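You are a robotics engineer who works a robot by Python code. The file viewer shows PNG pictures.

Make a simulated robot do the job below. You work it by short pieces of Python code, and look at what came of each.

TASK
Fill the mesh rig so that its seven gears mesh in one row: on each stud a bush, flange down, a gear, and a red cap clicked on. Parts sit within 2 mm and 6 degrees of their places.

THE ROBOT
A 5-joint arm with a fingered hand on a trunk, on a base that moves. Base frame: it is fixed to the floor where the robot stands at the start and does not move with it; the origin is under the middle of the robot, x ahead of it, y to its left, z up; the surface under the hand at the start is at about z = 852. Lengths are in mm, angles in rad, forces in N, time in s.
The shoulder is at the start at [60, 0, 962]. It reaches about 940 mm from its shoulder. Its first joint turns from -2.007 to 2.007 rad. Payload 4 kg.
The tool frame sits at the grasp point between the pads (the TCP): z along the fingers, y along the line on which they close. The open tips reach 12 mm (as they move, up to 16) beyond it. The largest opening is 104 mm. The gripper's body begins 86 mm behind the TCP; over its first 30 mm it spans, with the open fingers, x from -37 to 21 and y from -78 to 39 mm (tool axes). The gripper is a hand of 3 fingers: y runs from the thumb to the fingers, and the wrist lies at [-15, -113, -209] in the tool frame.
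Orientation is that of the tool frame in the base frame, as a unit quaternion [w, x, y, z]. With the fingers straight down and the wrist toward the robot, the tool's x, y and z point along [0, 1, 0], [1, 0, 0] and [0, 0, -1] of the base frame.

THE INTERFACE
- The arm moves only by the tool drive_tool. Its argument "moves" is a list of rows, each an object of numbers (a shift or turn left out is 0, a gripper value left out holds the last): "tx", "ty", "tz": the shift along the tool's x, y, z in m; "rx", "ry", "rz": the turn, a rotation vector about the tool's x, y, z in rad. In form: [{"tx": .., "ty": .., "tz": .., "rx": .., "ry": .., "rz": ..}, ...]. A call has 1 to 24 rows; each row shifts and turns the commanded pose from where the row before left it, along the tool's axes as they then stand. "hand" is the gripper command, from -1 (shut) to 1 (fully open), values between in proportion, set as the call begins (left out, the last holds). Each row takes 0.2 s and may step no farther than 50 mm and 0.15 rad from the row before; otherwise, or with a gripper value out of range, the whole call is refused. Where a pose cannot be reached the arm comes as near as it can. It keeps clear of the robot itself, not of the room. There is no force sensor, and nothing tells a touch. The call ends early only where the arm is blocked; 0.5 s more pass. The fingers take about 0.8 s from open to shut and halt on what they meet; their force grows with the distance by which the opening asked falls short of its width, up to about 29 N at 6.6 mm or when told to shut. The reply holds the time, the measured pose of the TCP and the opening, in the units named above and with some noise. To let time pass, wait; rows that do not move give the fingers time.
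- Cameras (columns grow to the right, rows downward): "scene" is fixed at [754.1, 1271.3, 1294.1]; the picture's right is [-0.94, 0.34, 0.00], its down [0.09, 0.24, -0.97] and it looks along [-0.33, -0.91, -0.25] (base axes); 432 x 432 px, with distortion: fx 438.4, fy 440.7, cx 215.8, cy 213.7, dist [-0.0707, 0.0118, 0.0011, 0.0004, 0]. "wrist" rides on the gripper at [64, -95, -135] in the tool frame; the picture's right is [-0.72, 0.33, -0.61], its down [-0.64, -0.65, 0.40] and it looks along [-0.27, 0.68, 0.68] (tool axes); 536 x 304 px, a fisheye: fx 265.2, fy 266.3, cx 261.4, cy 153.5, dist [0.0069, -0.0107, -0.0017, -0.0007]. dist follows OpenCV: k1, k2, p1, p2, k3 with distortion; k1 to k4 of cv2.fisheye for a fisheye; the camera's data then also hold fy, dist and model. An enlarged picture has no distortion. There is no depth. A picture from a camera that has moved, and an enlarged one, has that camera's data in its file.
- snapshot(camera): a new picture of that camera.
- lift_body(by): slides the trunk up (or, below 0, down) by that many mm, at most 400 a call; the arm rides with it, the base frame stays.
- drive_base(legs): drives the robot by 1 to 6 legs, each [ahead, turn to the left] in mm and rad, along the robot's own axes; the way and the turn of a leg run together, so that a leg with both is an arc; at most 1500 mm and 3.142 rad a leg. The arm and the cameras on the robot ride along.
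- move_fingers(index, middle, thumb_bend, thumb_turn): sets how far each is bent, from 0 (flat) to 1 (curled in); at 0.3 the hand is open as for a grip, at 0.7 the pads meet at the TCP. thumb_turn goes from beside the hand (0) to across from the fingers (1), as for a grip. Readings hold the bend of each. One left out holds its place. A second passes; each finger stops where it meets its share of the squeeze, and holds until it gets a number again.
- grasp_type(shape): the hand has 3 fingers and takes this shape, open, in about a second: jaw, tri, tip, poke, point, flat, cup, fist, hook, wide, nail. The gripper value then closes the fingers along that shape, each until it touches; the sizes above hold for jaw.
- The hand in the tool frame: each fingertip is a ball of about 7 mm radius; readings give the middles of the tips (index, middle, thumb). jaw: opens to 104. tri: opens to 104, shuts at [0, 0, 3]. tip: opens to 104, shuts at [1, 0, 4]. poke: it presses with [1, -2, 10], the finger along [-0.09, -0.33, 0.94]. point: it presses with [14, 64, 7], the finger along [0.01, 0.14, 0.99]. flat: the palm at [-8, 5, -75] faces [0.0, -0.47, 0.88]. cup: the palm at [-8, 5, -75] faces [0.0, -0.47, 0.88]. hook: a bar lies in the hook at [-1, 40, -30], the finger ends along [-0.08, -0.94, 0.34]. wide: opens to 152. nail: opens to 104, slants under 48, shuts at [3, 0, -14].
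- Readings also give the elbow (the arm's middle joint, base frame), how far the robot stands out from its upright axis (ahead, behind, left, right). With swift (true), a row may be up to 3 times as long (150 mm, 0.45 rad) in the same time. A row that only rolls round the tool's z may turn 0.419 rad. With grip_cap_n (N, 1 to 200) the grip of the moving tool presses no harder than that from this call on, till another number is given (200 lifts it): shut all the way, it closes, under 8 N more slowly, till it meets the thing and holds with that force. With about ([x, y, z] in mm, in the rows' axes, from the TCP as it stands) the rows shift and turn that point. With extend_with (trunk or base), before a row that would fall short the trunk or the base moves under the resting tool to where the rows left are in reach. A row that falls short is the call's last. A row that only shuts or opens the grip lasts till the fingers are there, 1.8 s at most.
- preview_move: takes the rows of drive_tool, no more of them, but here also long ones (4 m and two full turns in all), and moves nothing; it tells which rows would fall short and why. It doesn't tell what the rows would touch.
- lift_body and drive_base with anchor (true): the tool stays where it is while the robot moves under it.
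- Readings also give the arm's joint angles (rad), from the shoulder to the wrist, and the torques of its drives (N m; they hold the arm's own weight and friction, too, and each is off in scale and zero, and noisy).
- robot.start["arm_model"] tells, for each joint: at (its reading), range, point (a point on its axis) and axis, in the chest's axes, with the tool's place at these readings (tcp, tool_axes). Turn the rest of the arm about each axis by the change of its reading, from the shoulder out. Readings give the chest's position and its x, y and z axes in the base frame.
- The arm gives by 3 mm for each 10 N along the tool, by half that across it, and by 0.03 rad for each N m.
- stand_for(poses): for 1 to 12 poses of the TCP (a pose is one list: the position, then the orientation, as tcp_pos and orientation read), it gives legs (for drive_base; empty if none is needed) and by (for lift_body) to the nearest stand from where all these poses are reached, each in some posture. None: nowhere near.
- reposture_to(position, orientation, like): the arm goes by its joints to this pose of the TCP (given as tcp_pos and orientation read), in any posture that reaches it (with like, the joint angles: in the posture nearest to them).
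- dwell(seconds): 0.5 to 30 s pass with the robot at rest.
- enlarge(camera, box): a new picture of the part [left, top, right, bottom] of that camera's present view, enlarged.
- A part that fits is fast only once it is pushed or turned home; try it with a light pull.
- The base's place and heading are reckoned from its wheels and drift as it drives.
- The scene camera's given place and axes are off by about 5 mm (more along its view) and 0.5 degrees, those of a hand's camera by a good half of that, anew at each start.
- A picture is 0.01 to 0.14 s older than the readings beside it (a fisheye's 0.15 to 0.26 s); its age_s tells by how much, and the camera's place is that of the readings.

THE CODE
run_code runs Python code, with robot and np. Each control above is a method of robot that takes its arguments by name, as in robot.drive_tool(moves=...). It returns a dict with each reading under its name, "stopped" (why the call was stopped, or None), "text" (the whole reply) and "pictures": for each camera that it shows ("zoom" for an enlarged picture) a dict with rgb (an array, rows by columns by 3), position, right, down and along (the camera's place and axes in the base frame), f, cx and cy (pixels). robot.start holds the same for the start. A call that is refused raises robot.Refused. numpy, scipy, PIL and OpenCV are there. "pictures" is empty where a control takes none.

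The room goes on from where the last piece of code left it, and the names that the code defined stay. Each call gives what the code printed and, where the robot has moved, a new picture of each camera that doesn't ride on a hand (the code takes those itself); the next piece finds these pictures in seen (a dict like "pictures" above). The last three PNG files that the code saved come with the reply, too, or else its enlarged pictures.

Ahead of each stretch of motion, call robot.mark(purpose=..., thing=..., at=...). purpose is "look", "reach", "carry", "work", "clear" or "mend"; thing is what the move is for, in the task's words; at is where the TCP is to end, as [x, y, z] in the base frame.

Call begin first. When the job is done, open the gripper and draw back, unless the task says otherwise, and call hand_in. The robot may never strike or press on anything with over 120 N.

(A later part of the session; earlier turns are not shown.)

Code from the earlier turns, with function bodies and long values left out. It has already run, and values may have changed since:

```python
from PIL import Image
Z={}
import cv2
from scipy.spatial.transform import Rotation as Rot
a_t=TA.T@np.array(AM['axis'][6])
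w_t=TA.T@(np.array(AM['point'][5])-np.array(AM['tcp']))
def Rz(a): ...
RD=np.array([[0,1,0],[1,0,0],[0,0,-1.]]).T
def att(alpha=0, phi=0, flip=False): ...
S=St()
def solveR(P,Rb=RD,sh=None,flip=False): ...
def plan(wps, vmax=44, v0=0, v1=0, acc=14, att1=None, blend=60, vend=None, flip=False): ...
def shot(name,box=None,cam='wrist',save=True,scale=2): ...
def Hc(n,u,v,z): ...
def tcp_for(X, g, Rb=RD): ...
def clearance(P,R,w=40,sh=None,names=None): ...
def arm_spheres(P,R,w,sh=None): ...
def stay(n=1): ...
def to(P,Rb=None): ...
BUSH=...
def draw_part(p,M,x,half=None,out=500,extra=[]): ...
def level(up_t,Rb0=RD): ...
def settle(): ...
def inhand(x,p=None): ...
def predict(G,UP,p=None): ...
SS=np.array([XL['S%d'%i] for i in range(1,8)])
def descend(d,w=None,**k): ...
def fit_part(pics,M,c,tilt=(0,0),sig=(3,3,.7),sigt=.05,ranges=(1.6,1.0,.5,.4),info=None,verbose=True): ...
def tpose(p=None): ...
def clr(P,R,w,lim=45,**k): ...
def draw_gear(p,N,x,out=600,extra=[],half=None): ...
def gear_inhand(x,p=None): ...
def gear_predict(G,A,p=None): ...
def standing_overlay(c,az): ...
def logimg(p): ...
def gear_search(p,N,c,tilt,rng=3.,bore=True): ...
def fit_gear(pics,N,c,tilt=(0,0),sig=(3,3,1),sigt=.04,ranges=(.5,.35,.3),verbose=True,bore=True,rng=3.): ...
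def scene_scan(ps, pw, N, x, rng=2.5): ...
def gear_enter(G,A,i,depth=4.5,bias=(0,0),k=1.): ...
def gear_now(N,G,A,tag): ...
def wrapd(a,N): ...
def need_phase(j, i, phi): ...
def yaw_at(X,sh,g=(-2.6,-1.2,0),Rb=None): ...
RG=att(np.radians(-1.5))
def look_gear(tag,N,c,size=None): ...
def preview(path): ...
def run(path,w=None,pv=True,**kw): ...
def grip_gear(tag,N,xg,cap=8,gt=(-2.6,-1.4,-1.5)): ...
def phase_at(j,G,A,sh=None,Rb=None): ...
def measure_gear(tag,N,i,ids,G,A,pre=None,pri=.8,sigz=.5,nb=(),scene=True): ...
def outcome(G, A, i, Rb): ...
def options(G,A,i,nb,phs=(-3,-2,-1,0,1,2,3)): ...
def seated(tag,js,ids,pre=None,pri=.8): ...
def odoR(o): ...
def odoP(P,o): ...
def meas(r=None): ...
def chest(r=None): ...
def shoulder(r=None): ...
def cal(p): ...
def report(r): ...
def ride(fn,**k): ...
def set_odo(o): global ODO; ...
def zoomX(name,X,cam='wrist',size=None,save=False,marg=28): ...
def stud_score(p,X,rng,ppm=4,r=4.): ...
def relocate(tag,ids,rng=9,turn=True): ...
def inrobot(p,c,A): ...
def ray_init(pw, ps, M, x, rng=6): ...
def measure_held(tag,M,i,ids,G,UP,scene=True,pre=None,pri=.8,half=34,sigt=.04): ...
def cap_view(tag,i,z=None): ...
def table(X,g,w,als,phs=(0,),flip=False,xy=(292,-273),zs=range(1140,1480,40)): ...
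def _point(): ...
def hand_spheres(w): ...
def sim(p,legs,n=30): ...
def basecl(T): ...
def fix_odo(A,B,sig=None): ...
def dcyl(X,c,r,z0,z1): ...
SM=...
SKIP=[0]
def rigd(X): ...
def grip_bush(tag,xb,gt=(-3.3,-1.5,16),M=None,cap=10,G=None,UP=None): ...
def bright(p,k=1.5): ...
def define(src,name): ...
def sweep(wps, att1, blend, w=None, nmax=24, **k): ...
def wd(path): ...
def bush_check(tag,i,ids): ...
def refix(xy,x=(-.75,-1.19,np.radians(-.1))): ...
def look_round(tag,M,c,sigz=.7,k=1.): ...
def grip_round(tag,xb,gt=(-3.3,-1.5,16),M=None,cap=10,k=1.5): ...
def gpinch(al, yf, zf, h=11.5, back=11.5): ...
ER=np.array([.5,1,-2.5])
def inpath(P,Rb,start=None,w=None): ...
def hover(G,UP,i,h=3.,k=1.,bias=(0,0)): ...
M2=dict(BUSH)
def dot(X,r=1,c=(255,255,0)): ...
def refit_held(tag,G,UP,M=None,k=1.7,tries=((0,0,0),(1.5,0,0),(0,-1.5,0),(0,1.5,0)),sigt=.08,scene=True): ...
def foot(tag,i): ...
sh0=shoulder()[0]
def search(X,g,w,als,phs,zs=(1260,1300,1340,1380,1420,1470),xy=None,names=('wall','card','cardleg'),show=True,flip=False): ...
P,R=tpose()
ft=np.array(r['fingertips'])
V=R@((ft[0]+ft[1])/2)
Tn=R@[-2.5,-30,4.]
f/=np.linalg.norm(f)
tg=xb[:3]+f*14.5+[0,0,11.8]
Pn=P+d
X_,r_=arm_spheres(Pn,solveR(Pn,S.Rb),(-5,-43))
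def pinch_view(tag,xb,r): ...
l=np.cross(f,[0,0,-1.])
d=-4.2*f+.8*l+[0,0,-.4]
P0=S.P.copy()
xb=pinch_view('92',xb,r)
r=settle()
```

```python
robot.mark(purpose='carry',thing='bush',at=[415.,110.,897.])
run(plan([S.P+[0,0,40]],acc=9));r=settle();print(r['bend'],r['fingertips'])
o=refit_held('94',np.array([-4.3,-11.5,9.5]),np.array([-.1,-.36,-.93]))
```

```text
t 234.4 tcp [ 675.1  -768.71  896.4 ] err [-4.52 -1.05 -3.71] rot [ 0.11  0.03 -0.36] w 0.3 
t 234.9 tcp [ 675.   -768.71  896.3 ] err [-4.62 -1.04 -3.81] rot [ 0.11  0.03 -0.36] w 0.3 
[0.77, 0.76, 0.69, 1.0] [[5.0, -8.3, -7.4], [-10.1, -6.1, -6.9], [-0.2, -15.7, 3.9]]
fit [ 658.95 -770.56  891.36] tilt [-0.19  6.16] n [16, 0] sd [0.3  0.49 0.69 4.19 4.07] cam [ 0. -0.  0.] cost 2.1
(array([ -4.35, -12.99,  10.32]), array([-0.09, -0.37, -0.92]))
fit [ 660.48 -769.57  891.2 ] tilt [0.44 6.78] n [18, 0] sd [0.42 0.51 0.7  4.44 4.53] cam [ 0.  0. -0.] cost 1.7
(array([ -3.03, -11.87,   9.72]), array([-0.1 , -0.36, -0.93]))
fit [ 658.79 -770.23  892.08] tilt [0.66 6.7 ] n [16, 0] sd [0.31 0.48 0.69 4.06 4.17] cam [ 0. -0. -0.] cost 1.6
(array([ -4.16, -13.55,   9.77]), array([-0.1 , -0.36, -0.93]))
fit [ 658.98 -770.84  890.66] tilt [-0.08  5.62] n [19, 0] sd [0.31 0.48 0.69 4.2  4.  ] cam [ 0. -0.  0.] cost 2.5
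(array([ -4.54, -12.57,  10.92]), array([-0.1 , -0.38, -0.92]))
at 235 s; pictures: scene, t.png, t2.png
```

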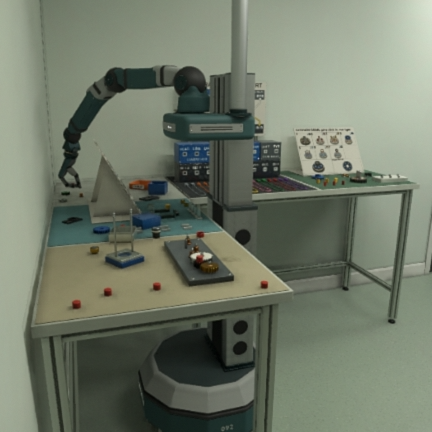

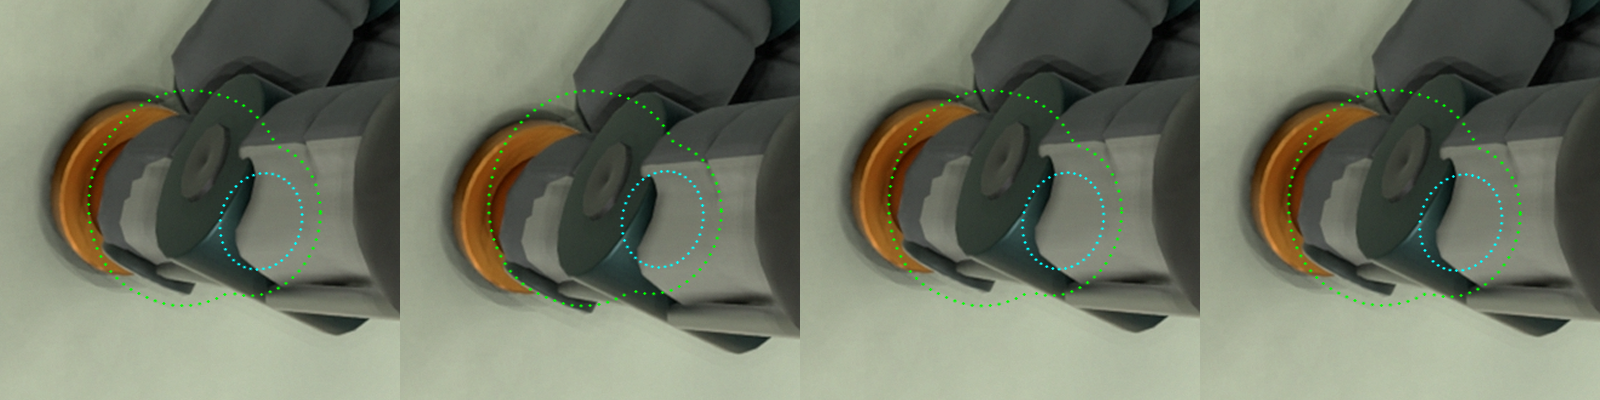

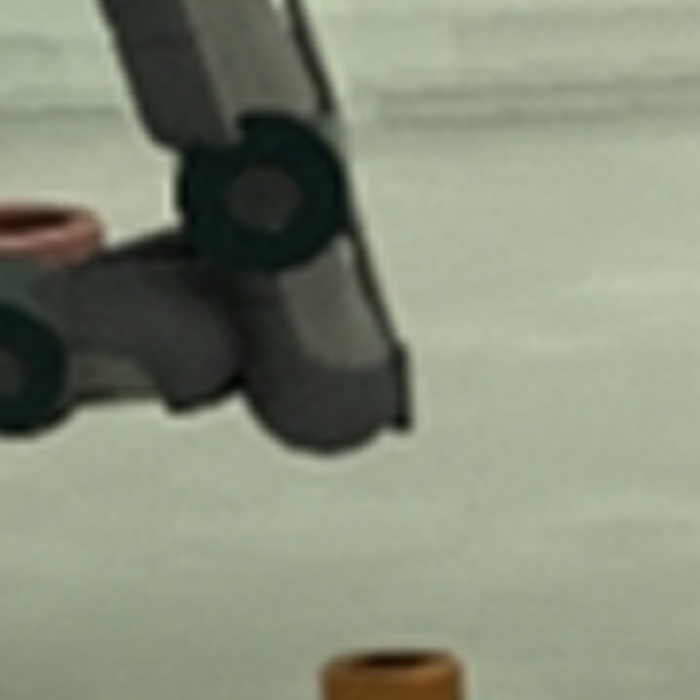

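```python
shot('w94');s=bright(zoomX('s94b',[655,-772,858],'scene'),1.5)
xs=fit_part([s],M2,[654,-771,851],sig=(4,.1,3),sigt=.002,ranges=(3.5,2.5,1.5,.8,.5))
p=bright(Z['w94b'],1.7);x=fit_part([p],M2,[653,-770,851.6],sig=(4,4,.3),sigt=.002,ranges=(3.5,2.5,1.5,.8,.5))
Image.fromarray(np.hstack([draw_part(p,M2,x,out=500),draw_part(s,M2,xs,out=500)])).save('t.png')
def gmap(Rb,g,w,z,xs=range(480,721,20),ys=range(-840,-1001,-20)):
    print('      '+''.join('%5d'%x for x in xs))
    for y in ys:
        s='%6d'%y
        for x in xs:
            P=tcp_for([x,y,z],g,Rb);R=solveR(P,Rb);D=np.linalg.norm(P+R@w_t-sh0)
            s+='    .' if D>688 else '%5.0f'%min(clearance(P,R,w,None,('wall','card','cardleg','scrap')).values())
        print(s)
gmap(RD,[-3.3,-1.5,16],30,851);gmap(RG,[-2.6,-1.4,-1.5],62,863)
```

```text
fit [ 656.82 -771.    853.21] tilt [-0.  0.] n [19] sd [0.19 0.1  0.18 0.11 0.11] cam [0. 0. 0.] cost 1.1
fit [ 651.82 -767.55  851.6 ] tilt [0. 0.] n [17, 10] sd [0.18 0.18 0.3  0.11 0.11] cam [ 0. -0.  0.] cost 2.7
        480  500  520  540  560  580  600  620  640  660  680  700  720
  -840   -5  -15   -3   11   13    3   -7  -14  -16  -28  -36  -27  -14
  -860    2   -3    2   14   25   15    7    4   -8  -20  -27  -24  -15
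  -880   20   17   19   26   37   30   24   11    1   -9  -16  -19  -17
  -900   39   37   38   43   51   43   31   21   11    1   -8    .    .
  -920   41   57   58   62   63   52   41   31   20    8    .    .    .
  -940   40   60   78   81   72   61   50   38    .    .    .    .    .
  -960   42   59   76   91   80   67    .    .    .    .    .    .    .
  -980   34   53   72    .    .    .    .    .    .    .    .    .    .
 -1000    .    .    .    .    .    .    .    .    .    .    .    .    .
        480  500  520  540  560  580  600  620  640  660  680  700  720
  -840   -8  -14   -1   13    9   -1  -11  -19  -19  -31  -40  -33  -20
  -860   -2   -7    3   16   21   11    3   -1  -11  -23  -32  -32  -22
  -880   16   14   17   26   33   25   20    8   -3  -12  -22  -26  -24
  -900   36   34   36   42   47   39   28   17    8   -2  -13    .    .
  -920   43   54   56   60   59   48   38   27   17    5    .    .    .
  -940   48   68   75   78   68   57   46   35    .    .    .    .    .
  -960   44   60   76   87   76   64    .    .    .    .    .    .    .
  -980   34   51   70    .    .    .    .    .    .    .    .    .    .
 -1000    .    .    .    .    .    .    .    .    .    .    .    .    .
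at 235 s; pictures: w94.png, t.png
```

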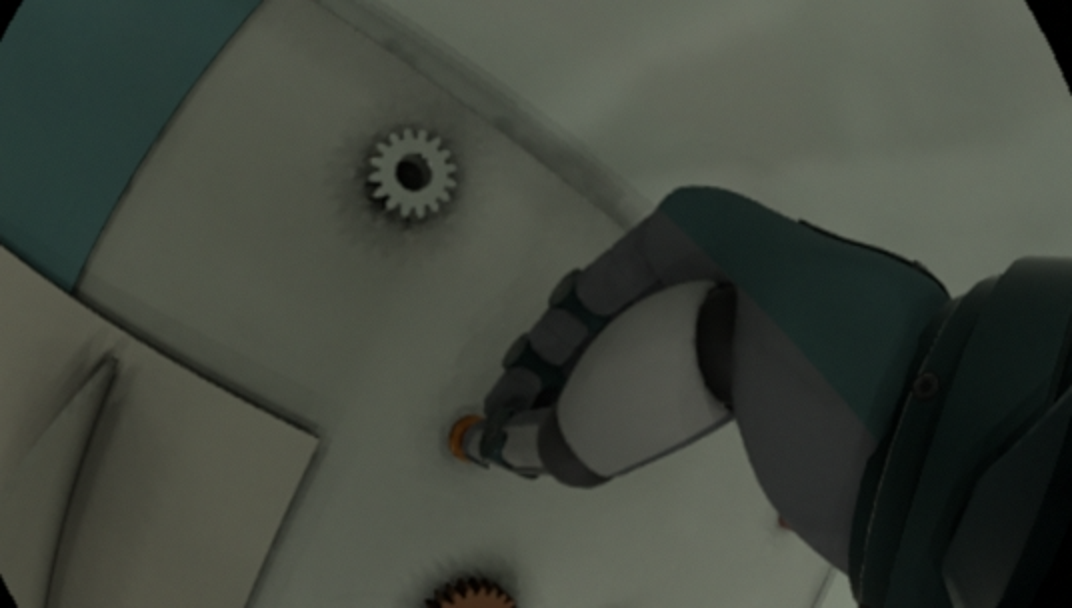

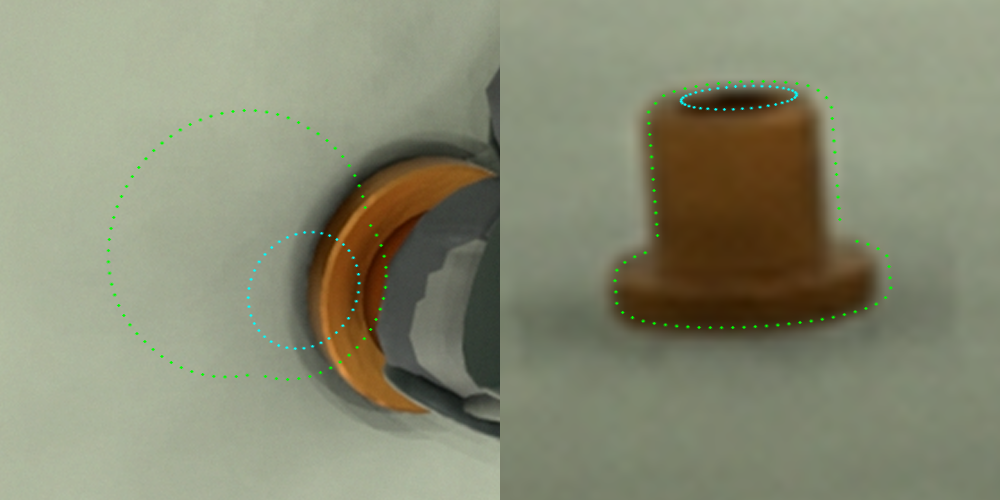

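```python
c=Hc('w94',478,438,853);c[2]=851.6;print(c);p=bright(zoomX('w94c',c+[0,0,5],size=60),1.7);xb=fit_part([p],M2,c,sig=(4,4,.2),sigt=.002,ranges=(4.5,2.5,1.5,.8,.5));Image.fromarray(draw_part(p,M2,xb,out=500)).save('t.png')
A37=np.arctan2(.6,.8)
def att2(tau,rho): return att(A37-np.radians(tau))@Rot.from_rotvec(np.array(a_t)*np.radians(rho)).as_matrix()
def heading(R): return np.degrees(np.arctan2(-R[0,0],R[1,0]))
def pose_for(X,g,tau,yaw):
    # attitude with roll-axis tilt tau whose finger pair faces yaw; TCP that puts tool point g at X
    rho=0
    for _ in range(6):
        Rb=att2(tau,rho);P=tcp_for(X,g,Rb);R=solveR(P,Rb);rho+=(heading(R)-yaw+180)%360-180
    return P,Rb,R,rho
print(heading(S.R))
B0=xb[:3].copy();B1=np.array([612,-912,851.6]);u=(B1-B0)/np.linalg.norm(B1-B0);yw=np.degrees(np.arctan2(u[1],u[0]));print(u,yw)
gv=np.array([-2.5,59,3.5])
for s in(-12,30,70,105,135):
    for tau in(3,6,9,12,16,20,25):
        X=B0+u*(s-13)+[0,0,10.5];P,Rb,R,rho=pose_for(X,gv,tau,yw);D=np.linalg.norm(P+R@w_t-sh0)
        if D<690: c=clearance(P,R,104);print(s,tau,'rho %.0f D %.0f wall %.0f card %.0f small %.0f'%(rho,D,c['wall'],c['card'],c['small']),'up',R.T@[0,0,1])
```

```text
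[ 656.   -786.71  851.6 ]
fit [ 654.63 -784.83  851.6 ] tilt [-0.    0.01] n [130, 0] sd [0.04 0.1  0.2  0.11 0.11] cam [ 0. -0. -0.] cost 6.8
-12.862380681871896
[-0.32 -0.95 -0.  ] -108.53329247286814
-12 3 rho 56 D 620 wall 38 card 17 small 58 up [ 0.05 -0.58 -0.82]
-12 6 rho 57 D 608 wall 46 card 7 small 58 up [ 0.09 -0.55 -0.83]
-12 9 rho 57 D 595 wall 54 card -2 small 58 up [ 0.13 -0.52 -0.84]
-12 12 rho 57 D 584 wall 61 card -11 small 58 up [ 0.18 -0.5  -0.85]
-12 16 rho 58 D 569 wall 72 card -24 small 58 up [ 0.23 -0.46 -0.86]
-12 20 rho 58 D 555 wall 82 card -35 small 58 up [ 0.29 -0.42 -0.86]
-12 25 rho 59 D 540 wall 94 card -40 small 58 up [ 0.36 -0.37 -0.85]
30 3 rho 53 D 643 wall 49 card 23 small 38 up [ 0.04 -0.57 -0.82]
30 6 rho 53 D 630 wall 57 card 13 small 38 up [ 0.09 -0.55 -0.83]
30 9 rho 54 D 618 wall 64 card -1 small 37 up [ 0.13 -0.52 -0.85]
30 12 rho 54 D 606 wall 71 card -15 small 36 up [ 0.17 -0.49 -0.86]
30 16 rho 54 D 591 wall 80 card -32 small 36 up [ 0.23 -0.45 -0.86]
30 20 rho 55 D 577 wall 90 card -40 small 35 up [ 0.28 -0.41 -0.87]
30 25 rho 56 D 562 wall 101 card -38 small 33 up [ 0.35 -0.36 -0.87]
70 3 rho 50 D 667 wall 60 card 32 small 29 up [ 0.04 -0.57 -0.82]
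70 6 rho 51 D 654 wall 66 card 26 small 29 up [ 0.08 -0.54 -0.83]
70 9 rho 51 D 641 wall 73 card 20 small 28 up [ 0.12 -0.51 -0.85]
70 12 rho 51 D 629 wall 80 card 13 small 28 up [ 0.16 -0.48 -0.86]
70 16 rho 52 D 614 wall 89 card -4 small 27 up [ 0.22 -0.44 -0.87]
70 20 rho 52 D 600 wall 97 card -18 small 26 up [ 0.27 -0.4  -0.88]
70 25 rho 53 D 585 wall 108 card -31 small 25 up [ 0.34 -0.34 -0.88]
105 3 rho 48 D 688 wall 69 card 44 small 36 up [ 0.04 -0.57 -0.82]
105 6 rho 48 D 676 wall 75 card 42 small 37 up [ 0.08 -0.54 -0.84]
105 9 rho 48 D 663 wall 82 card 36 small 37 up [ 0.12 -0.51 -0.85]
105 12 rho 49 D 651 wall 88 card 30 small 37 up [ 0.16 -0.48 -0.86]
105 16 rho 49 D 636 wall 96 card 22 small 36 up [ 0.21 -0.43 -0.88]
105 20 rho 50 D 621 wall 104 card 14 small 35 up [ 0.26 -0.39 -0.88]
105 25 rho 51 D 605 wall 114 card -2 small 34 up [ 0.33 -0.33 -0.88]
135 9 rho 47 D 682 wall 89 card 51 small 20 up [ 0.12 -0.51 -0.85]
135 12 rho 47 D 670 wall 95 card 47 small 19 up [ 0.15 -0.47 -0.87]
135 16 rho 47 D 655 wall 102 card 39 small 19 up [ 0.2  -0.43 -0.88]
135 20 rho 48 D 640 wall 110 card 31 small 19 up [ 0.26 -0.38 -0.89]
135 25 rho 49 D 624 wall 119 card 24 small 18 up [ 0.32 -0.32 -0.89]
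at 235 s; pictures: t.png
```

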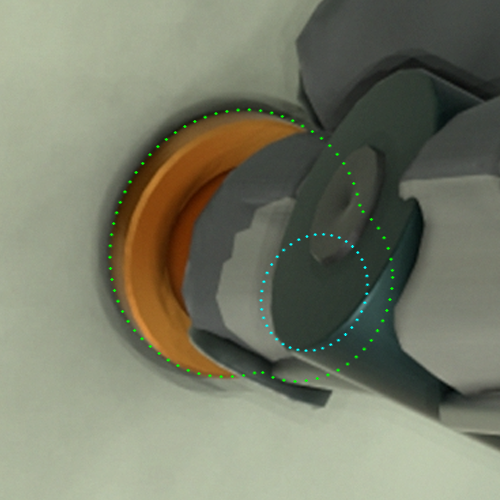

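```python
yw2=yw+180
for s in(-12,30,70,105,135):
    for tau in(3,6,9,12,16,20,25):
        X=B0+u*(s-11)+[0,0,11];P,Rb,R,rho=pose_for(X,gv,tau,yw2);D=np.linalg.norm(P+R@w_t-sh0)
        if D<690: c=clearance(P,R,104);print(s,tau,'rho %.0f D %.0f wall %.0f card %.0f small %.0f'%(rho,D,c['wall'],c['card'],c['small']),'up',R.T@[0,0,1])
```

```text
-12 3 rho -124 D 651 wall 86 card 30 small 45 up [-0.05 -0.63 -0.78]
-12 6 rho -124 D 637 wall 93 card 21 small 45 up [-0.09 -0.65 -0.76]
-12 9 rho -124 D 624 wall 99 card 12 small 45 up [-0.13 -0.66 -0.74]
-12 12 rho -123 D 611 wall 101 card 4 small 45 up [-0.18 -0.68 -0.71]
-12 16 rho -123 D 595 wall 103 card -5 small 45 up [-0.23 -0.7  -0.68]
-12 20 rho -122 D 579 wall 104 card -18 small 44 up [-0.29 -0.71 -0.64]
-12 25 rho -121 D 561 wall 106 card -34 small 44 up [-0.36 -0.72 -0.59]
30 3 rho -127 D 674 wall 97 card 34 small 45 up [-0.04 -0.63 -0.78]
30 6 rho -127 D 660 wall 104 card 29 small 45 up [-0.09 -0.65 -0.76]
30 9 rho -127 D 647 wall 109 card 25 small 45 up [-0.13 -0.67 -0.73]
30 12 rho -126 D 634 wall 112 card 17 small 45 up [-0.17 -0.69 -0.71]
30 16 rho -126 D 618 wall 114 card -2 small 46 up [-0.23 -0.71 -0.67]
30 20 rho -125 D 602 wall 115 card -21 small 46 up [-0.28 -0.72 -0.63]
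30 25 rho -124 D 584 wall 116 card -39 small 46 up [-0.35 -0.74 -0.58]
70 6 rho -129 D 684 wall 114 card 38 small 31 up [-0.08 -0.65 -0.75]
70 9 rho -129 D 671 wall 120 card 35 small 30 up [-0.12 -0.67 -0.73]
70 12 rho -129 D 658 wall 122 card 28 small 29 up [-0.16 -0.69 -0.7 ]
70 16 rho -129 D 641 wall 125 card 21 small 29 up [-0.22 -0.72 -0.66]
70 20 rho -128 D 625 wall 126 card 8 small 28 up [-0.27 -0.73 -0.62]
70 25 rho -127 D 607 wall 127 card -11 small 27 up [-0.34 -0.75 -0.57]
105 12 rho -131 D 679 wall 131 card 43 small 33 up [-0.16 -0.7  -0.7 ]
105 16 rho -131 D 663 wall 134 card 36 small 31 up [-0.21 -0.72 -0.66]
105 20 rho -130 D 647 wall 135 card 28 small 29 up [-0.26 -0.74 -0.62]
105 25 rho -129 D 628 wall 136 card 19 small 27 up [-0.33 -0.76 -0.56]
135 16 rho -132 D 682 wall 142 card 51 small 26 up [-0.2  -0.73 -0.65]
135 20 rho -132 D 666 wall 143 card 45 small 26 up [-0.26 -0.75 -0.61]
135 25 rho -131 D 647 wall 144 card 35 small 26 up [-0.32 -0.77 -0.56]
at 235 s; pictures: none, as the robot has not moved
```

```python
def taurho(R):
    a=R@np.array(a_t);t=np.degrees(np.arccos(-a[2]));R0=Rz(np.arctan2(a[1],a[0]))@att2(t,0);return t,np.degrees(Rot.from_matrix(R0.T@R).as_rotvec()@np.array(a_t))
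def plan2(keys,vmax=44,acc=14,blend=60,rmax=.135,g=(0,0,0)):
    # keys: (place of tool point g, tau, rho); corners rounded, one speed profile
    g=np.array(g,float);pts=[np.r_[S.P+S.R@g,taurho(S.R)]]+[np.r_[k[0],k[1],k[2]] for k in keys];Wt=np.array([1,1,1,4,4.]);nm=lambda v:np.linalg.norm(v*Wt,axis=-1);d=[pts[0]]
    for i in range(1,len(pts)-1):
        a,b,c=pts[i-1:i+2];la,lc=nm(a-b),nm(c-b);bl=blend[i-1] if hasattr(blend,'__len__') else blend
        p=b+(a-b)/la*min(bl,la*(.5 if i>1 else .9));q=b+(c-b)/lc*min(bl,lc*(.5 if i<len(pts)-2 else .9));d+=[(1-t)**2*p+2*t*(1-t)*b+t*t*q for t in np.linspace(0,1,12)]
    d=np.array(d+[pts[-1]]);s=np.r_[0,np.cumsum(nm(np.diff(d,axis=0))+1e-9)];L=s[-1];n=200;ss=np.linspace(0,L,n)
    def at(x):
        v=np.array([np.interp(x,s,d[:,k]) for k in range(5)]);rb=att2(v[3],v[4]);P=tcp_for(v[:3],g,rb) if g.any() else v[:3];return P,solveR(P,rb),rb
    Q=[at(x) for x in ss];h=L/(n-1);dp=np.linalg.norm(np.diff([q[0] for q in Q],axis=0),axis=1)/h;RR=Rot.from_matrix([q[1] for q in Q]);dt=(RR[1:]*RR[:-1].inv()).magnitude()/h
    v=np.minimum(vmax/np.maximum(dp,1e-6),rmax/np.maximum(dt,1e-9));v=np.r_[v,v[-1]];v[0]=v[-1]=acc/4
    for i in range(1,n): v[i]=min(v[i],np.sqrt(v[i-1]**2+2*acc*h))
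    for i in range(n-2,-1,-1): v[i]=min(v[i],np.sqrt(v[i+1]**2+2*acc*h))
    t=np.r_[0,np.cumsum(h*2/(v[1:]+v[:-1]))];m=max(1,int(np.ceil(t[-1])))
    return [at(np.interp(x,t,ss)) for x in np.linspace(0,t[-1],m+1)[1:]]
def worst(path,w,names=('wall','card','cardleg','small','rods','rig','scrap')):
    m={}
    for p,r,*_ in path:
        for k,v in clearance(p,r,w,None,names).items(): m[k]=min(m.get(k,1e9),round(v))
    return {k:v for k,v in m.items() if v<80}
print(taurho(S.R));SM['B5']=(B0[:2],10.5,868.2);EB=np.array([-4.5,-1,-3.5])
X=B0-u*24+[0,0,38];P,Rb,R,rho=pose_for(X,gv,4.5,yw2);P=P-EB;print(P,rho)
path=plan2([(S.P*[1,1,0]+[0,0,935],9,-62),(P,4.5,rho)],blend=70,acc=16);print(len(path),worst(path,104),worst(path,(-6,-16)),preview(path))
print(np.round([(p+r@gv) for p,r,_ in path]))
```

```text
(np.float64(11.370067285341793), np.float64(-38.14095112562715))
[ 648.09 -800.43  933.13] -123.75372531332303
13 {'wall': 26, 'card': -6, 'cardleg': 65, 'small': 22} {'wall': 29, 'card': -6, 'cardleg': 65, 'small': 35} True
[[ 728. -783.  873.]
 [ 729. -778.  881.]
 [ 728. -772.  889.]
 [ 726. -768.  894.]
 [ 723. -764.  897.]
 [ 717. -761.  898.]
 [ 711. -760.  897.]
 [ 703. -759.  896.]
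 [ 695. -759.  895.]
 [ 687. -759.  894.]
 [ 677. -759.  894.]
 [ 670. -760.  893.]
 [ 667. -761.  893.]]
at 235 s; pictures: scene
```

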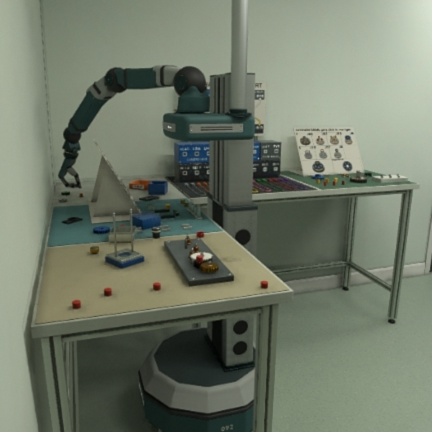

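```python
for mid in([688,-800,938],[695,-815,938],[690,-825,935]):
    path=plan2([(np.array([686,-783,925.]),9,-52),(np.array(mid,float),6,-98),(np.array([668,-812,936.]),4.5,rho),(P,4.5,rho)],blend=50,acc=16)
    print(len(path),worst(path,104),worst(path,(-6,-16)));print([round(clearance(p,r,104)['card']) for p,r,_ in path])
```

```text
14 {'wall': 18, 'card': 18, 'small': 22} {'wall': 19, 'card': 18, 'small': 35}
[51, 60, 62, 55, 47, 40, 34, 28, 21, 18, 19, 26, 28, 24]
14 {'wall': 16, 'card': 24, 'small': 22} {'wall': 16, 'card': 24, 'small': 35}
[51, 60, 62, 56, 50, 44, 39, 34, 31, 28, 28, 29, 28, 24]
14 {'wall': 17, 'card': 24, 'small': 22} {'wall': 18, 'card': 24, 'small': 35}
[51, 60, 62, 55, 49, 42, 36, 33, 32, 31, 31, 31, 28, 24]
at 235 s; pictures: none, as the robot has not moved
```

```python
path=plan2([(np.array([678,-786,925.]),9.5,-52),(np.array([685,-824,935.]),6,-98),(np.array([666,-814,936.]),4.5,rho),(P,4.5,rho)],blend=50,acc=16)
m=worst(path,104);print(len(path),m)
assert min(m.values())>=20
robot.mark(purpose='mend',thing='bush',at=[*map(float,P[:2]),905.])
run(path,w=104);r=settle();print(r['fingertips']);shot('w95')
xb=look_round('95',M2,B0,sigz=.8,k=1.7)
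def tips(r,X,f):
    P,R=tpose();l=np.cross(f,[0,0,-1.])
    for n,t in zip(('index','middle','thumb'),r['fingertips']): v=P+R@t-X;print(n,'ahead %.1f left %.1f up %.1f'%(v@f,v@l,v[2]))
tips(r,xb[:3],u)
```

```text
14 {'wall': 24, 'card': 24, 'small': 22}
t 238.1 tcp [ 642.54 -802.98  928.8 ] err [-5.55 -2.55 -4.33] rot [-0.26 -0.15  0.11] w 97.9 
t 238.8 tcp [ 642.84 -803.09  928.7 ] err [-5.25 -2.66 -4.43] rot [-0.25 -0.09 -0.04] w 97.9 
[[6.2, 56.7, 2.4], [-11.2, 58.0, 3.7], [0.5, -59.4, 2.8]]
fit [ 655.77 -784.49  852.25] tilt [-0.01 -0.03] n [159, 56] sd [0.15 0.04 0.42 0.1  0.11] cam [-0. -0. -0.] cost 14.3
rel [-1.31 63.56 45.73]
index ahead -22.3 left -10.3 up 37.1
middle ahead -22.6 left 7.2 up 36.5
thumb ahead 67.4 left -9.2 up 111.1
at 241 s; pictures: scene, w95.png, t.png
```

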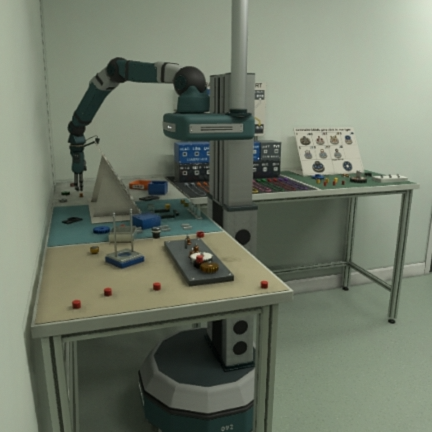

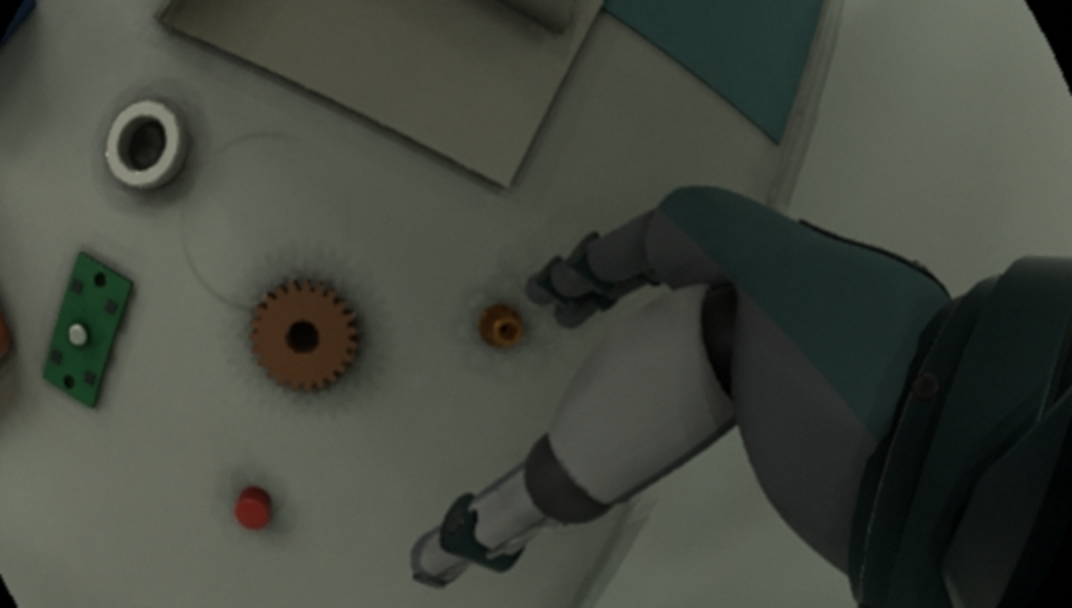

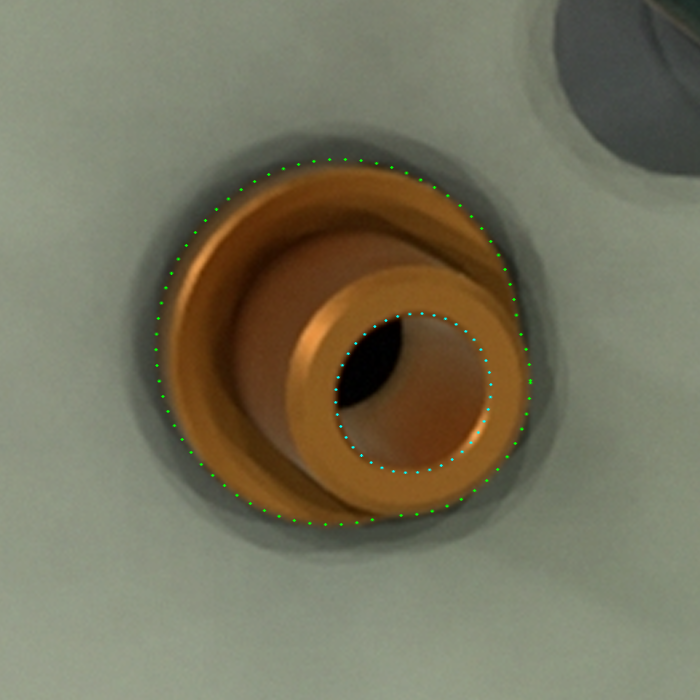

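```python
ft=np.array(r['fingertips']);gv=(ft[0]+ft[1])/2;Pt,Rt=tpose();off=(S.P+S.R@gv)-(Pt+Rt@gv);print(off)
B0=xb[:3].copy();L=134;SM.pop('B5')
keys=[]
for s,h,tau in((-20,11.3,4.5),(40,11.4,6),(85,11.7,10.5),(L-11,12,16.5)):
    X=B0+u*s+[0,0,h];keys.append((X+off,tau,pose_for(X,gv,tau,yw2)[3]))
path=plan2(keys,vmax=14,acc=5,blend=[7,30,30],g=gv);print(len(path),worst(path,104));print(np.round([(p+r_@gv-off-B0)@np.array([u,np.cross(u,[0,0,-1.]),[0,0,1]]).T for p,r_,_ in path],1))
run(path);r=settle();shot('w96')
xb=look_round('96',M2,B0+u*L,sigz=.8,k=1.7);tips(r,xb[:3],u)
```

```text
[4.67 0.87 5.43]
15 {'card': 24, 'small': 33}
[[-22.1  -1.3  33.4]
 [-21.4  -0.9  25.6]
 [-19.1  -0.2  13.8]
 [ -6.5   0.   11.3]
 [  6.9   0.   11.3]
 [ 20.3   0.   11.4]
 [ 33.9   0.   11.4]
 [ 47.5   0.   11.5]
 [ 61.3   0.   11.5]
 [ 75.3   0.   11.6]
 [ 89.4   0.   11.7]
 [103.2   0.   11.8]
 [113.5   0.   11.9]
 [120.1   0.   12. ]
 [123.    0.   12. ]]
t 247.1 tcp [ 593.89 -933.14  908.3 ] err [-4.91 -2.57 -4.7 ] rot [ 0.19  0.15 -0.01] w 97.9 
t 247.8 tcp [ 594.09 -933.15  908.5 ] err [-4.71 -2.57 -4.5 ] rot [ 0.19  0.1  -0.11] w 97.9 
fit [ 615.48 -911.6   851.6 ] tilt [-0.02 -0.07] n [149, 60] sd [0.19 0.1  0.37 0.11 0.11] cam [-0.  0.  0.] cost 11.7
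rel [-0.94 59.09 19.82]
index ahead -11.3 left -9.9 up 11.6
middle ahead -11.3 left 7.5 up 13.5
thumb ahead 66.4 left -22.0 up 97.2
at 250 s; pictures: scene, w96.png, t.png
```

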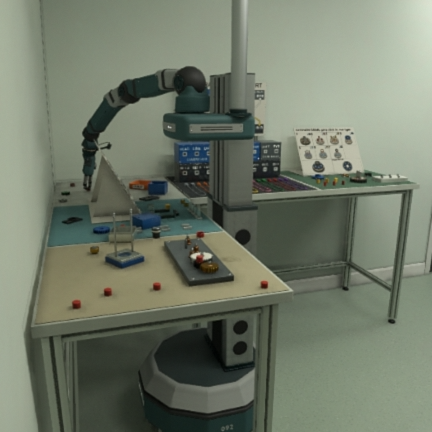

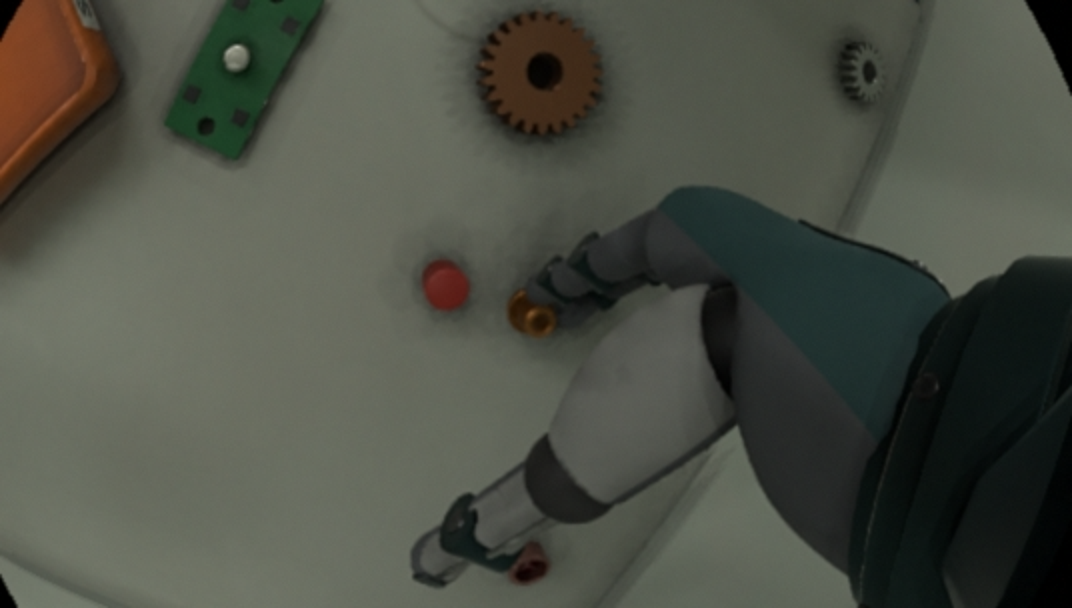

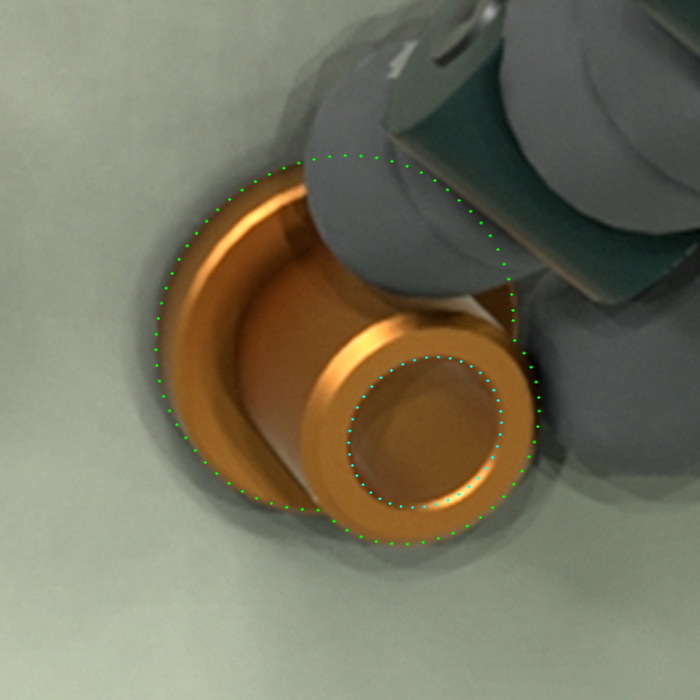

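```python
B1=xb[:3].copy();SM['B5']=(B1[:2],10.5,868.2)
P=tcp_for(B1,[-3.3,-1.5,16],RD)-EB+[0,0,27];t0_,r0_=taurho(S.R)
path=plan2([(S.P-u*16+[0,0,22],t0_+1,r0_+3),(np.r_[(S.P[:2]+P[:2])/2,938],26,-60),(P,36.87,0)],blend=[25,150],acc=18)
m=worst(path,104);print(len(path),m,[round(clearance(p,r_,104)['small']) for p,r_,_ in path],max(np.linalg.norm(p+r_@w_t-sh0) for p,r_,_ in path))
assert m['card']>=20 and m['small']>0
robot.mark(purpose='reach',thing='bush',at=[*map(float,P[:2]),868.])
run(path);settle();xb=look_round('97',M2,B1,sigz=.8,k=1.7)
```

```text
20 {'card': 37, 'small': 5} [5, 20, 22, 24, 27, 31, 34, 38, 42, 45, 48, 51, 53, 55, 56, 52, 44, 37, 31, 29] 670.6481867212831
t 255.2 tcp [ 619.58 -912.29  894.9 ] err [-4.03 -1.82 -3.2 ] rot [-0.22 -0.05 -0.29] w 97.9 
t 255.8 tcp [ 619.58 -912.29  894.7 ] err [-4.03 -1.82 -3.4 ] rot [-0.22 -0.05 -0.29] w 97.9 
fit [ 612.23 -912.59  851.14] tilt [-0.05 -0.05] n [205, 60] sd [0.05 0.19 0.28 0.11 0.1 ] cam [0. 0. 0.] cost 15.9
rel [-5.77 -4.19 42.43]
at 257 s; pictures: scene, t.png
```

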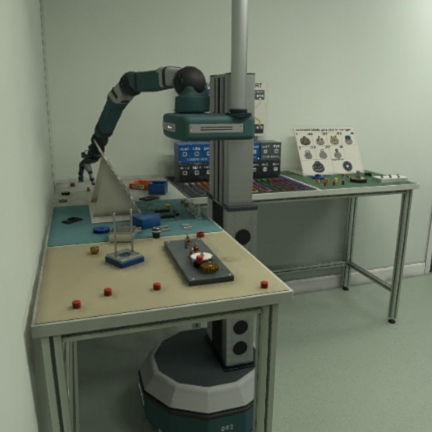

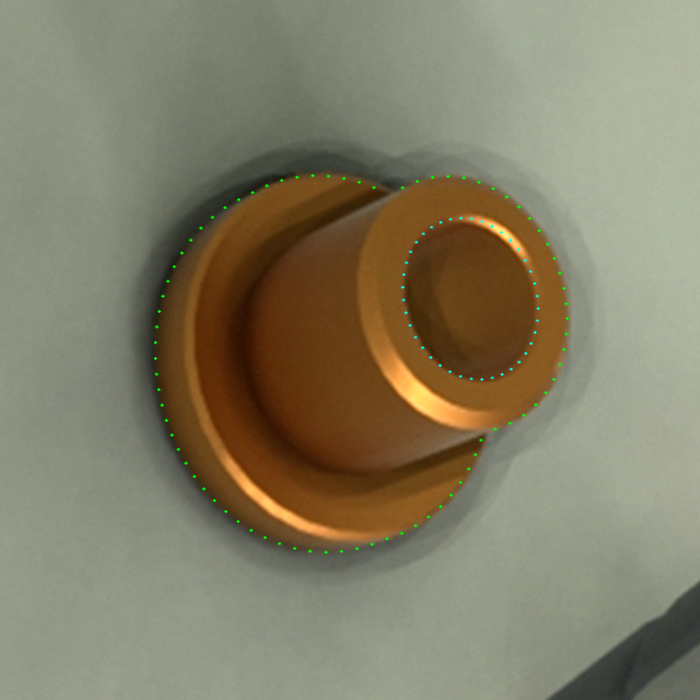

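```python
def grip_round(tag,xb,gt=(-3.3,-1.5,16),M=None,cap=10,k=1.5,w=None):
    M=BUSH if M is None else M
    P,R=tpose();d=xb[:3]-(P+R@np.array(gt));print(d);descend(d,w)
    r=run(stay(1),w=0,grip_cap_n=cap);S.w=12 if M is BUSH else 16;print(r['bend'],r['fingertips'])
    shot('w'+tag,save=False);p=bright(shot('w'+tag+'b',[196,166,286,256],save=False),k);P,R=tpose(p)
    x=fit_part([p],M,P+R@(np.array(gt)+[.7,-.4,0]),(0,0),sig=(3,3,.8),ranges=(3,2,1.2,.6,.4));g,u=inhand(x,p);print('in hand',g,u);Image.fromarray(draw_part(p,M,x,out=700)).save('t.png');return g,u
G,UP=grip_round('98',xb,w=30)
SM.pop('B5');SKIP[0]=6
Rb=level(UP*[1,.5,1],RD);P=tcp_for([*SS[5,:2],904.5],G,Rb)-ER
path,kw=sweep([S.P+[0,0,90],[640,-760,1215],[705,-450,1222],[718,-160,1205],[590,50,1092],[P[0]+8,P[1]+8,P[2]+50],P],Rb,[70,160,160,160,100,32])
print(wd(path),worst(path,12),preview(path[:-3]+[path[-1]]+to(P-[0,0,24],Rb)),preview(path))
```

```text
[ -3.37   1.19 -26.44]
t 261.0 tcp [ 614.88 -911.72  867.  ] err [-5.35 -2.44 -4.65] rot [-0.22 -0.05 -0.21] w 34.6 
t 262.5 tcp [ 614.88 -911.62  866.9 ] err [-5.35 -2.34 -4.75] rot [-0.22 -0.05 -0.21] w 6.7 
[0.7, 0.68, 0.66, 1.0] [[6.1, 7.9, 3.6], [-10.8, 10.4, 3.7], [-0.6, -11.7, 3.1]]
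fit [ 610.48 -912.22  851.85] tilt [ 0.29 -1.99] n [84, 23] sd [0.08 0.43 0.6  1.26 0.47] cam [ 0. -0. -0.] cost 8.8
in hand [-3.9  -2.92 15.48] [-0.04 -0.01 -1.  ]
rows 24 vmax 72 {'card': 35, 'rig': 25, 'small': 37}
317 {'wall': 45, 'card': 35, 'rods': 46, 'rig': 25, 'small': 37} True True
at 262 s; pictures: scene, t.png
```

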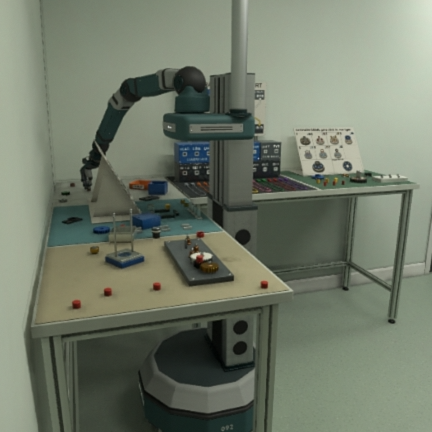

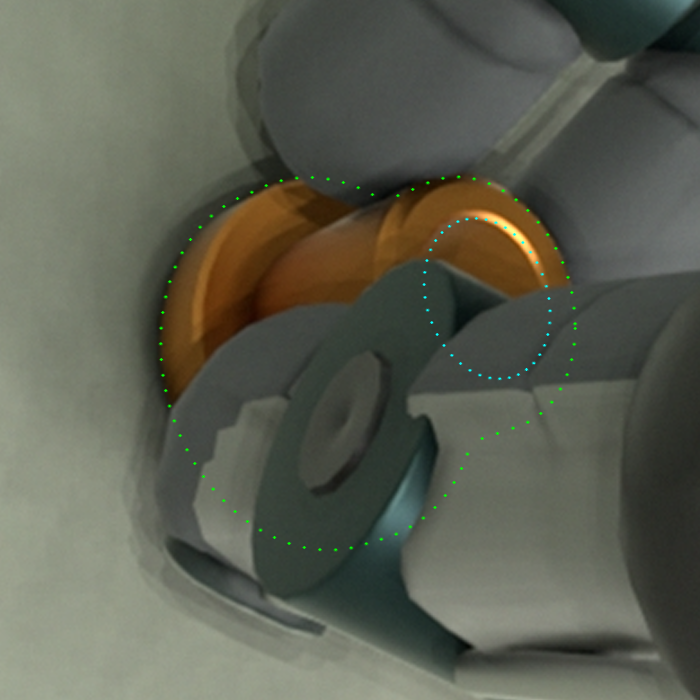

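```python
robot.mark(purpose='carry',thing='bush',at=[*map(float,P[:2]),897.])
run(path,**kw);r=robot.dwell(seconds=.8);report(r)
x,G,UP=measure_held('99',BUSH,6,[5,7],G,UP,pri=1.2,sigt=.03)
Image.fromarray(foot('99',6)).save('t2.png')
```

```text
t 267.7 tcp [411.   101.09 918.9 ] err [ 0.41 -2.02 -3.41] rot [-0.14  0.26 -0.3 ] w 6.1 
t 268.5 tcp [410.5 101.4 918.7] err [-0.09 -1.71 -3.61] rot [-0.14  0.26 -0.3 ] w 6.2 
 stud 5 [0.64 0.17 0.  ] 3.98 0.04 True
 stud 7 [0.76 0.11 0.  ] 3.99 0.02 True
 camera shift [-0.6  -0.05 -0.19]
ray shift (np.float64(25.991547692582593), np.float64(0.25))
fit [416.48 100.61 901.58] tilt [1.49 1.  ] n [36, 0, 14] sd [0.21 0.29 0.16 1.24 1.24] cam [-0.02 -0.02  0.05] cost 4.7
in hand [-5.58 -1.02 15.71] [-0.06 -0.02 -1.  ] offset [2.01 0.67 8.3 ]
at 269 s; pictures: scene, t.png, t2.png
```

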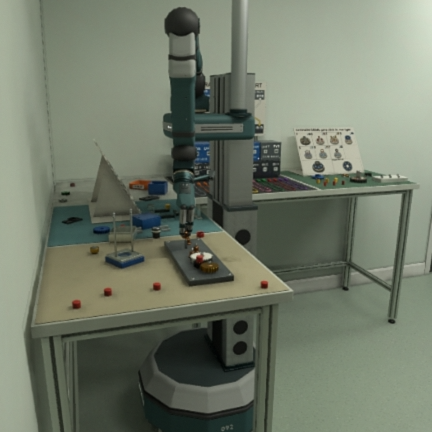

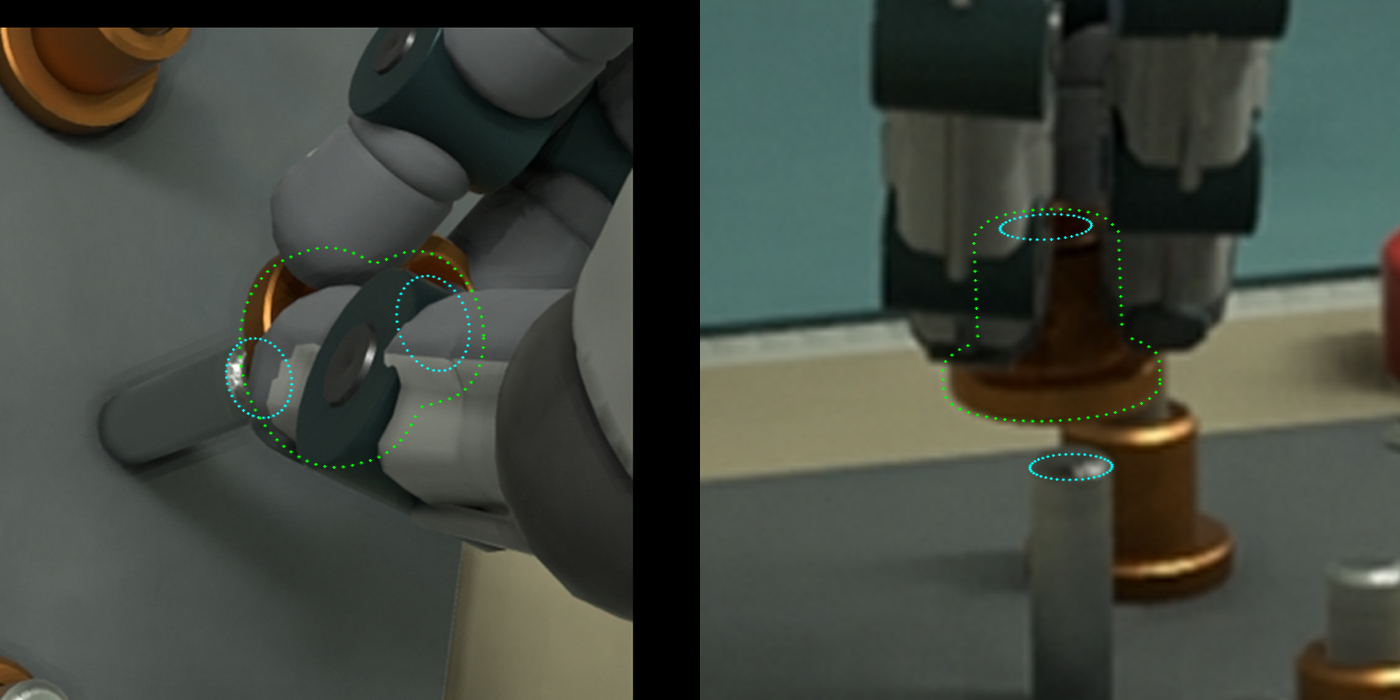

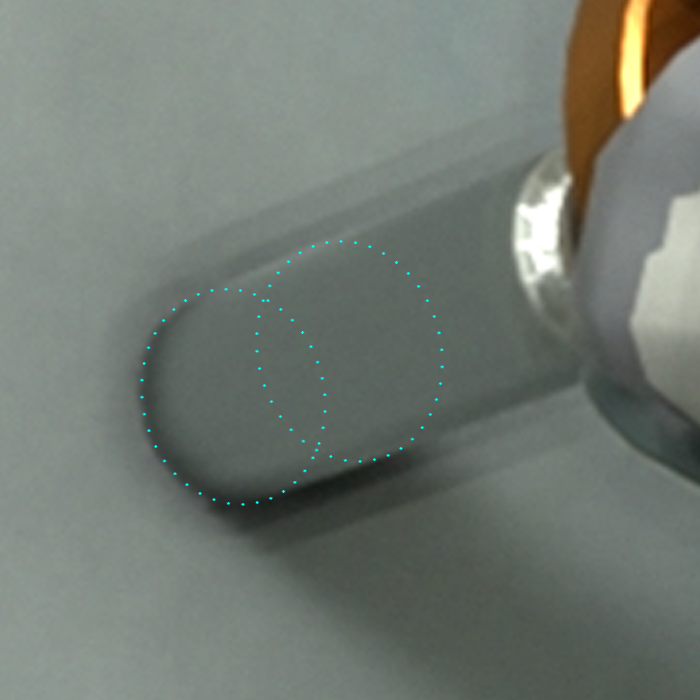

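```python
print(r['fingertips'])
pw=bright(Z['w99b'],1.4);ps=Z['s99'];ims=[]
for u0 in([-.02,.08,-1],[0,.14,-1]):
    c,t=predict(np.array([-5.2,-1.4,15.6]),np.array(u0)/np.linalg.norm(u0),pw);x=fit_part([pw,ps],BUSH,c,t,sig=(2,2,2),sigt=.08,ranges=(1.5,1.,.6,.4));print(inhand(x,pw),x[:3]-SS[5])
    ims.append(np.hstack([draw_part(p,BUSH,x,half=22,out=600,extra=[(SS[5],4)]) for p in(pw,ps)]))
Image.fromarray(np.vstack(ims)).save('t.png')
```

```text
[[6.7, 4.8, 2.9], [-12.1, 9.3, 4.1], [0.3, -8.7, 1.7]]
fit [416.11 101.27 902.36] tilt [-2.7   1.93] n [48, 20, 17] sd [0.2  0.3  0.16 1.26 0.97] cam [ 0. -0.  0.] cost 3.8
(array([-5.06, -0.51, 14.9 ]), array([-0.05,  0.05, -1.  ])) [1.64 1.33 9.09]
fit [416.05 101.17 902.4 ] tilt [-3.1  2.2] n [49, 20, 15] sd [0.21 0.31 0.17 1.3  1.03] cam [-0. -0.  0.] cost 4.6
(array([-5.03, -0.62, 14.86]), array([-0.06,  0.06, -1.  ])) [1.58 1.23 9.13]
at 269 s; pictures: t.png
```

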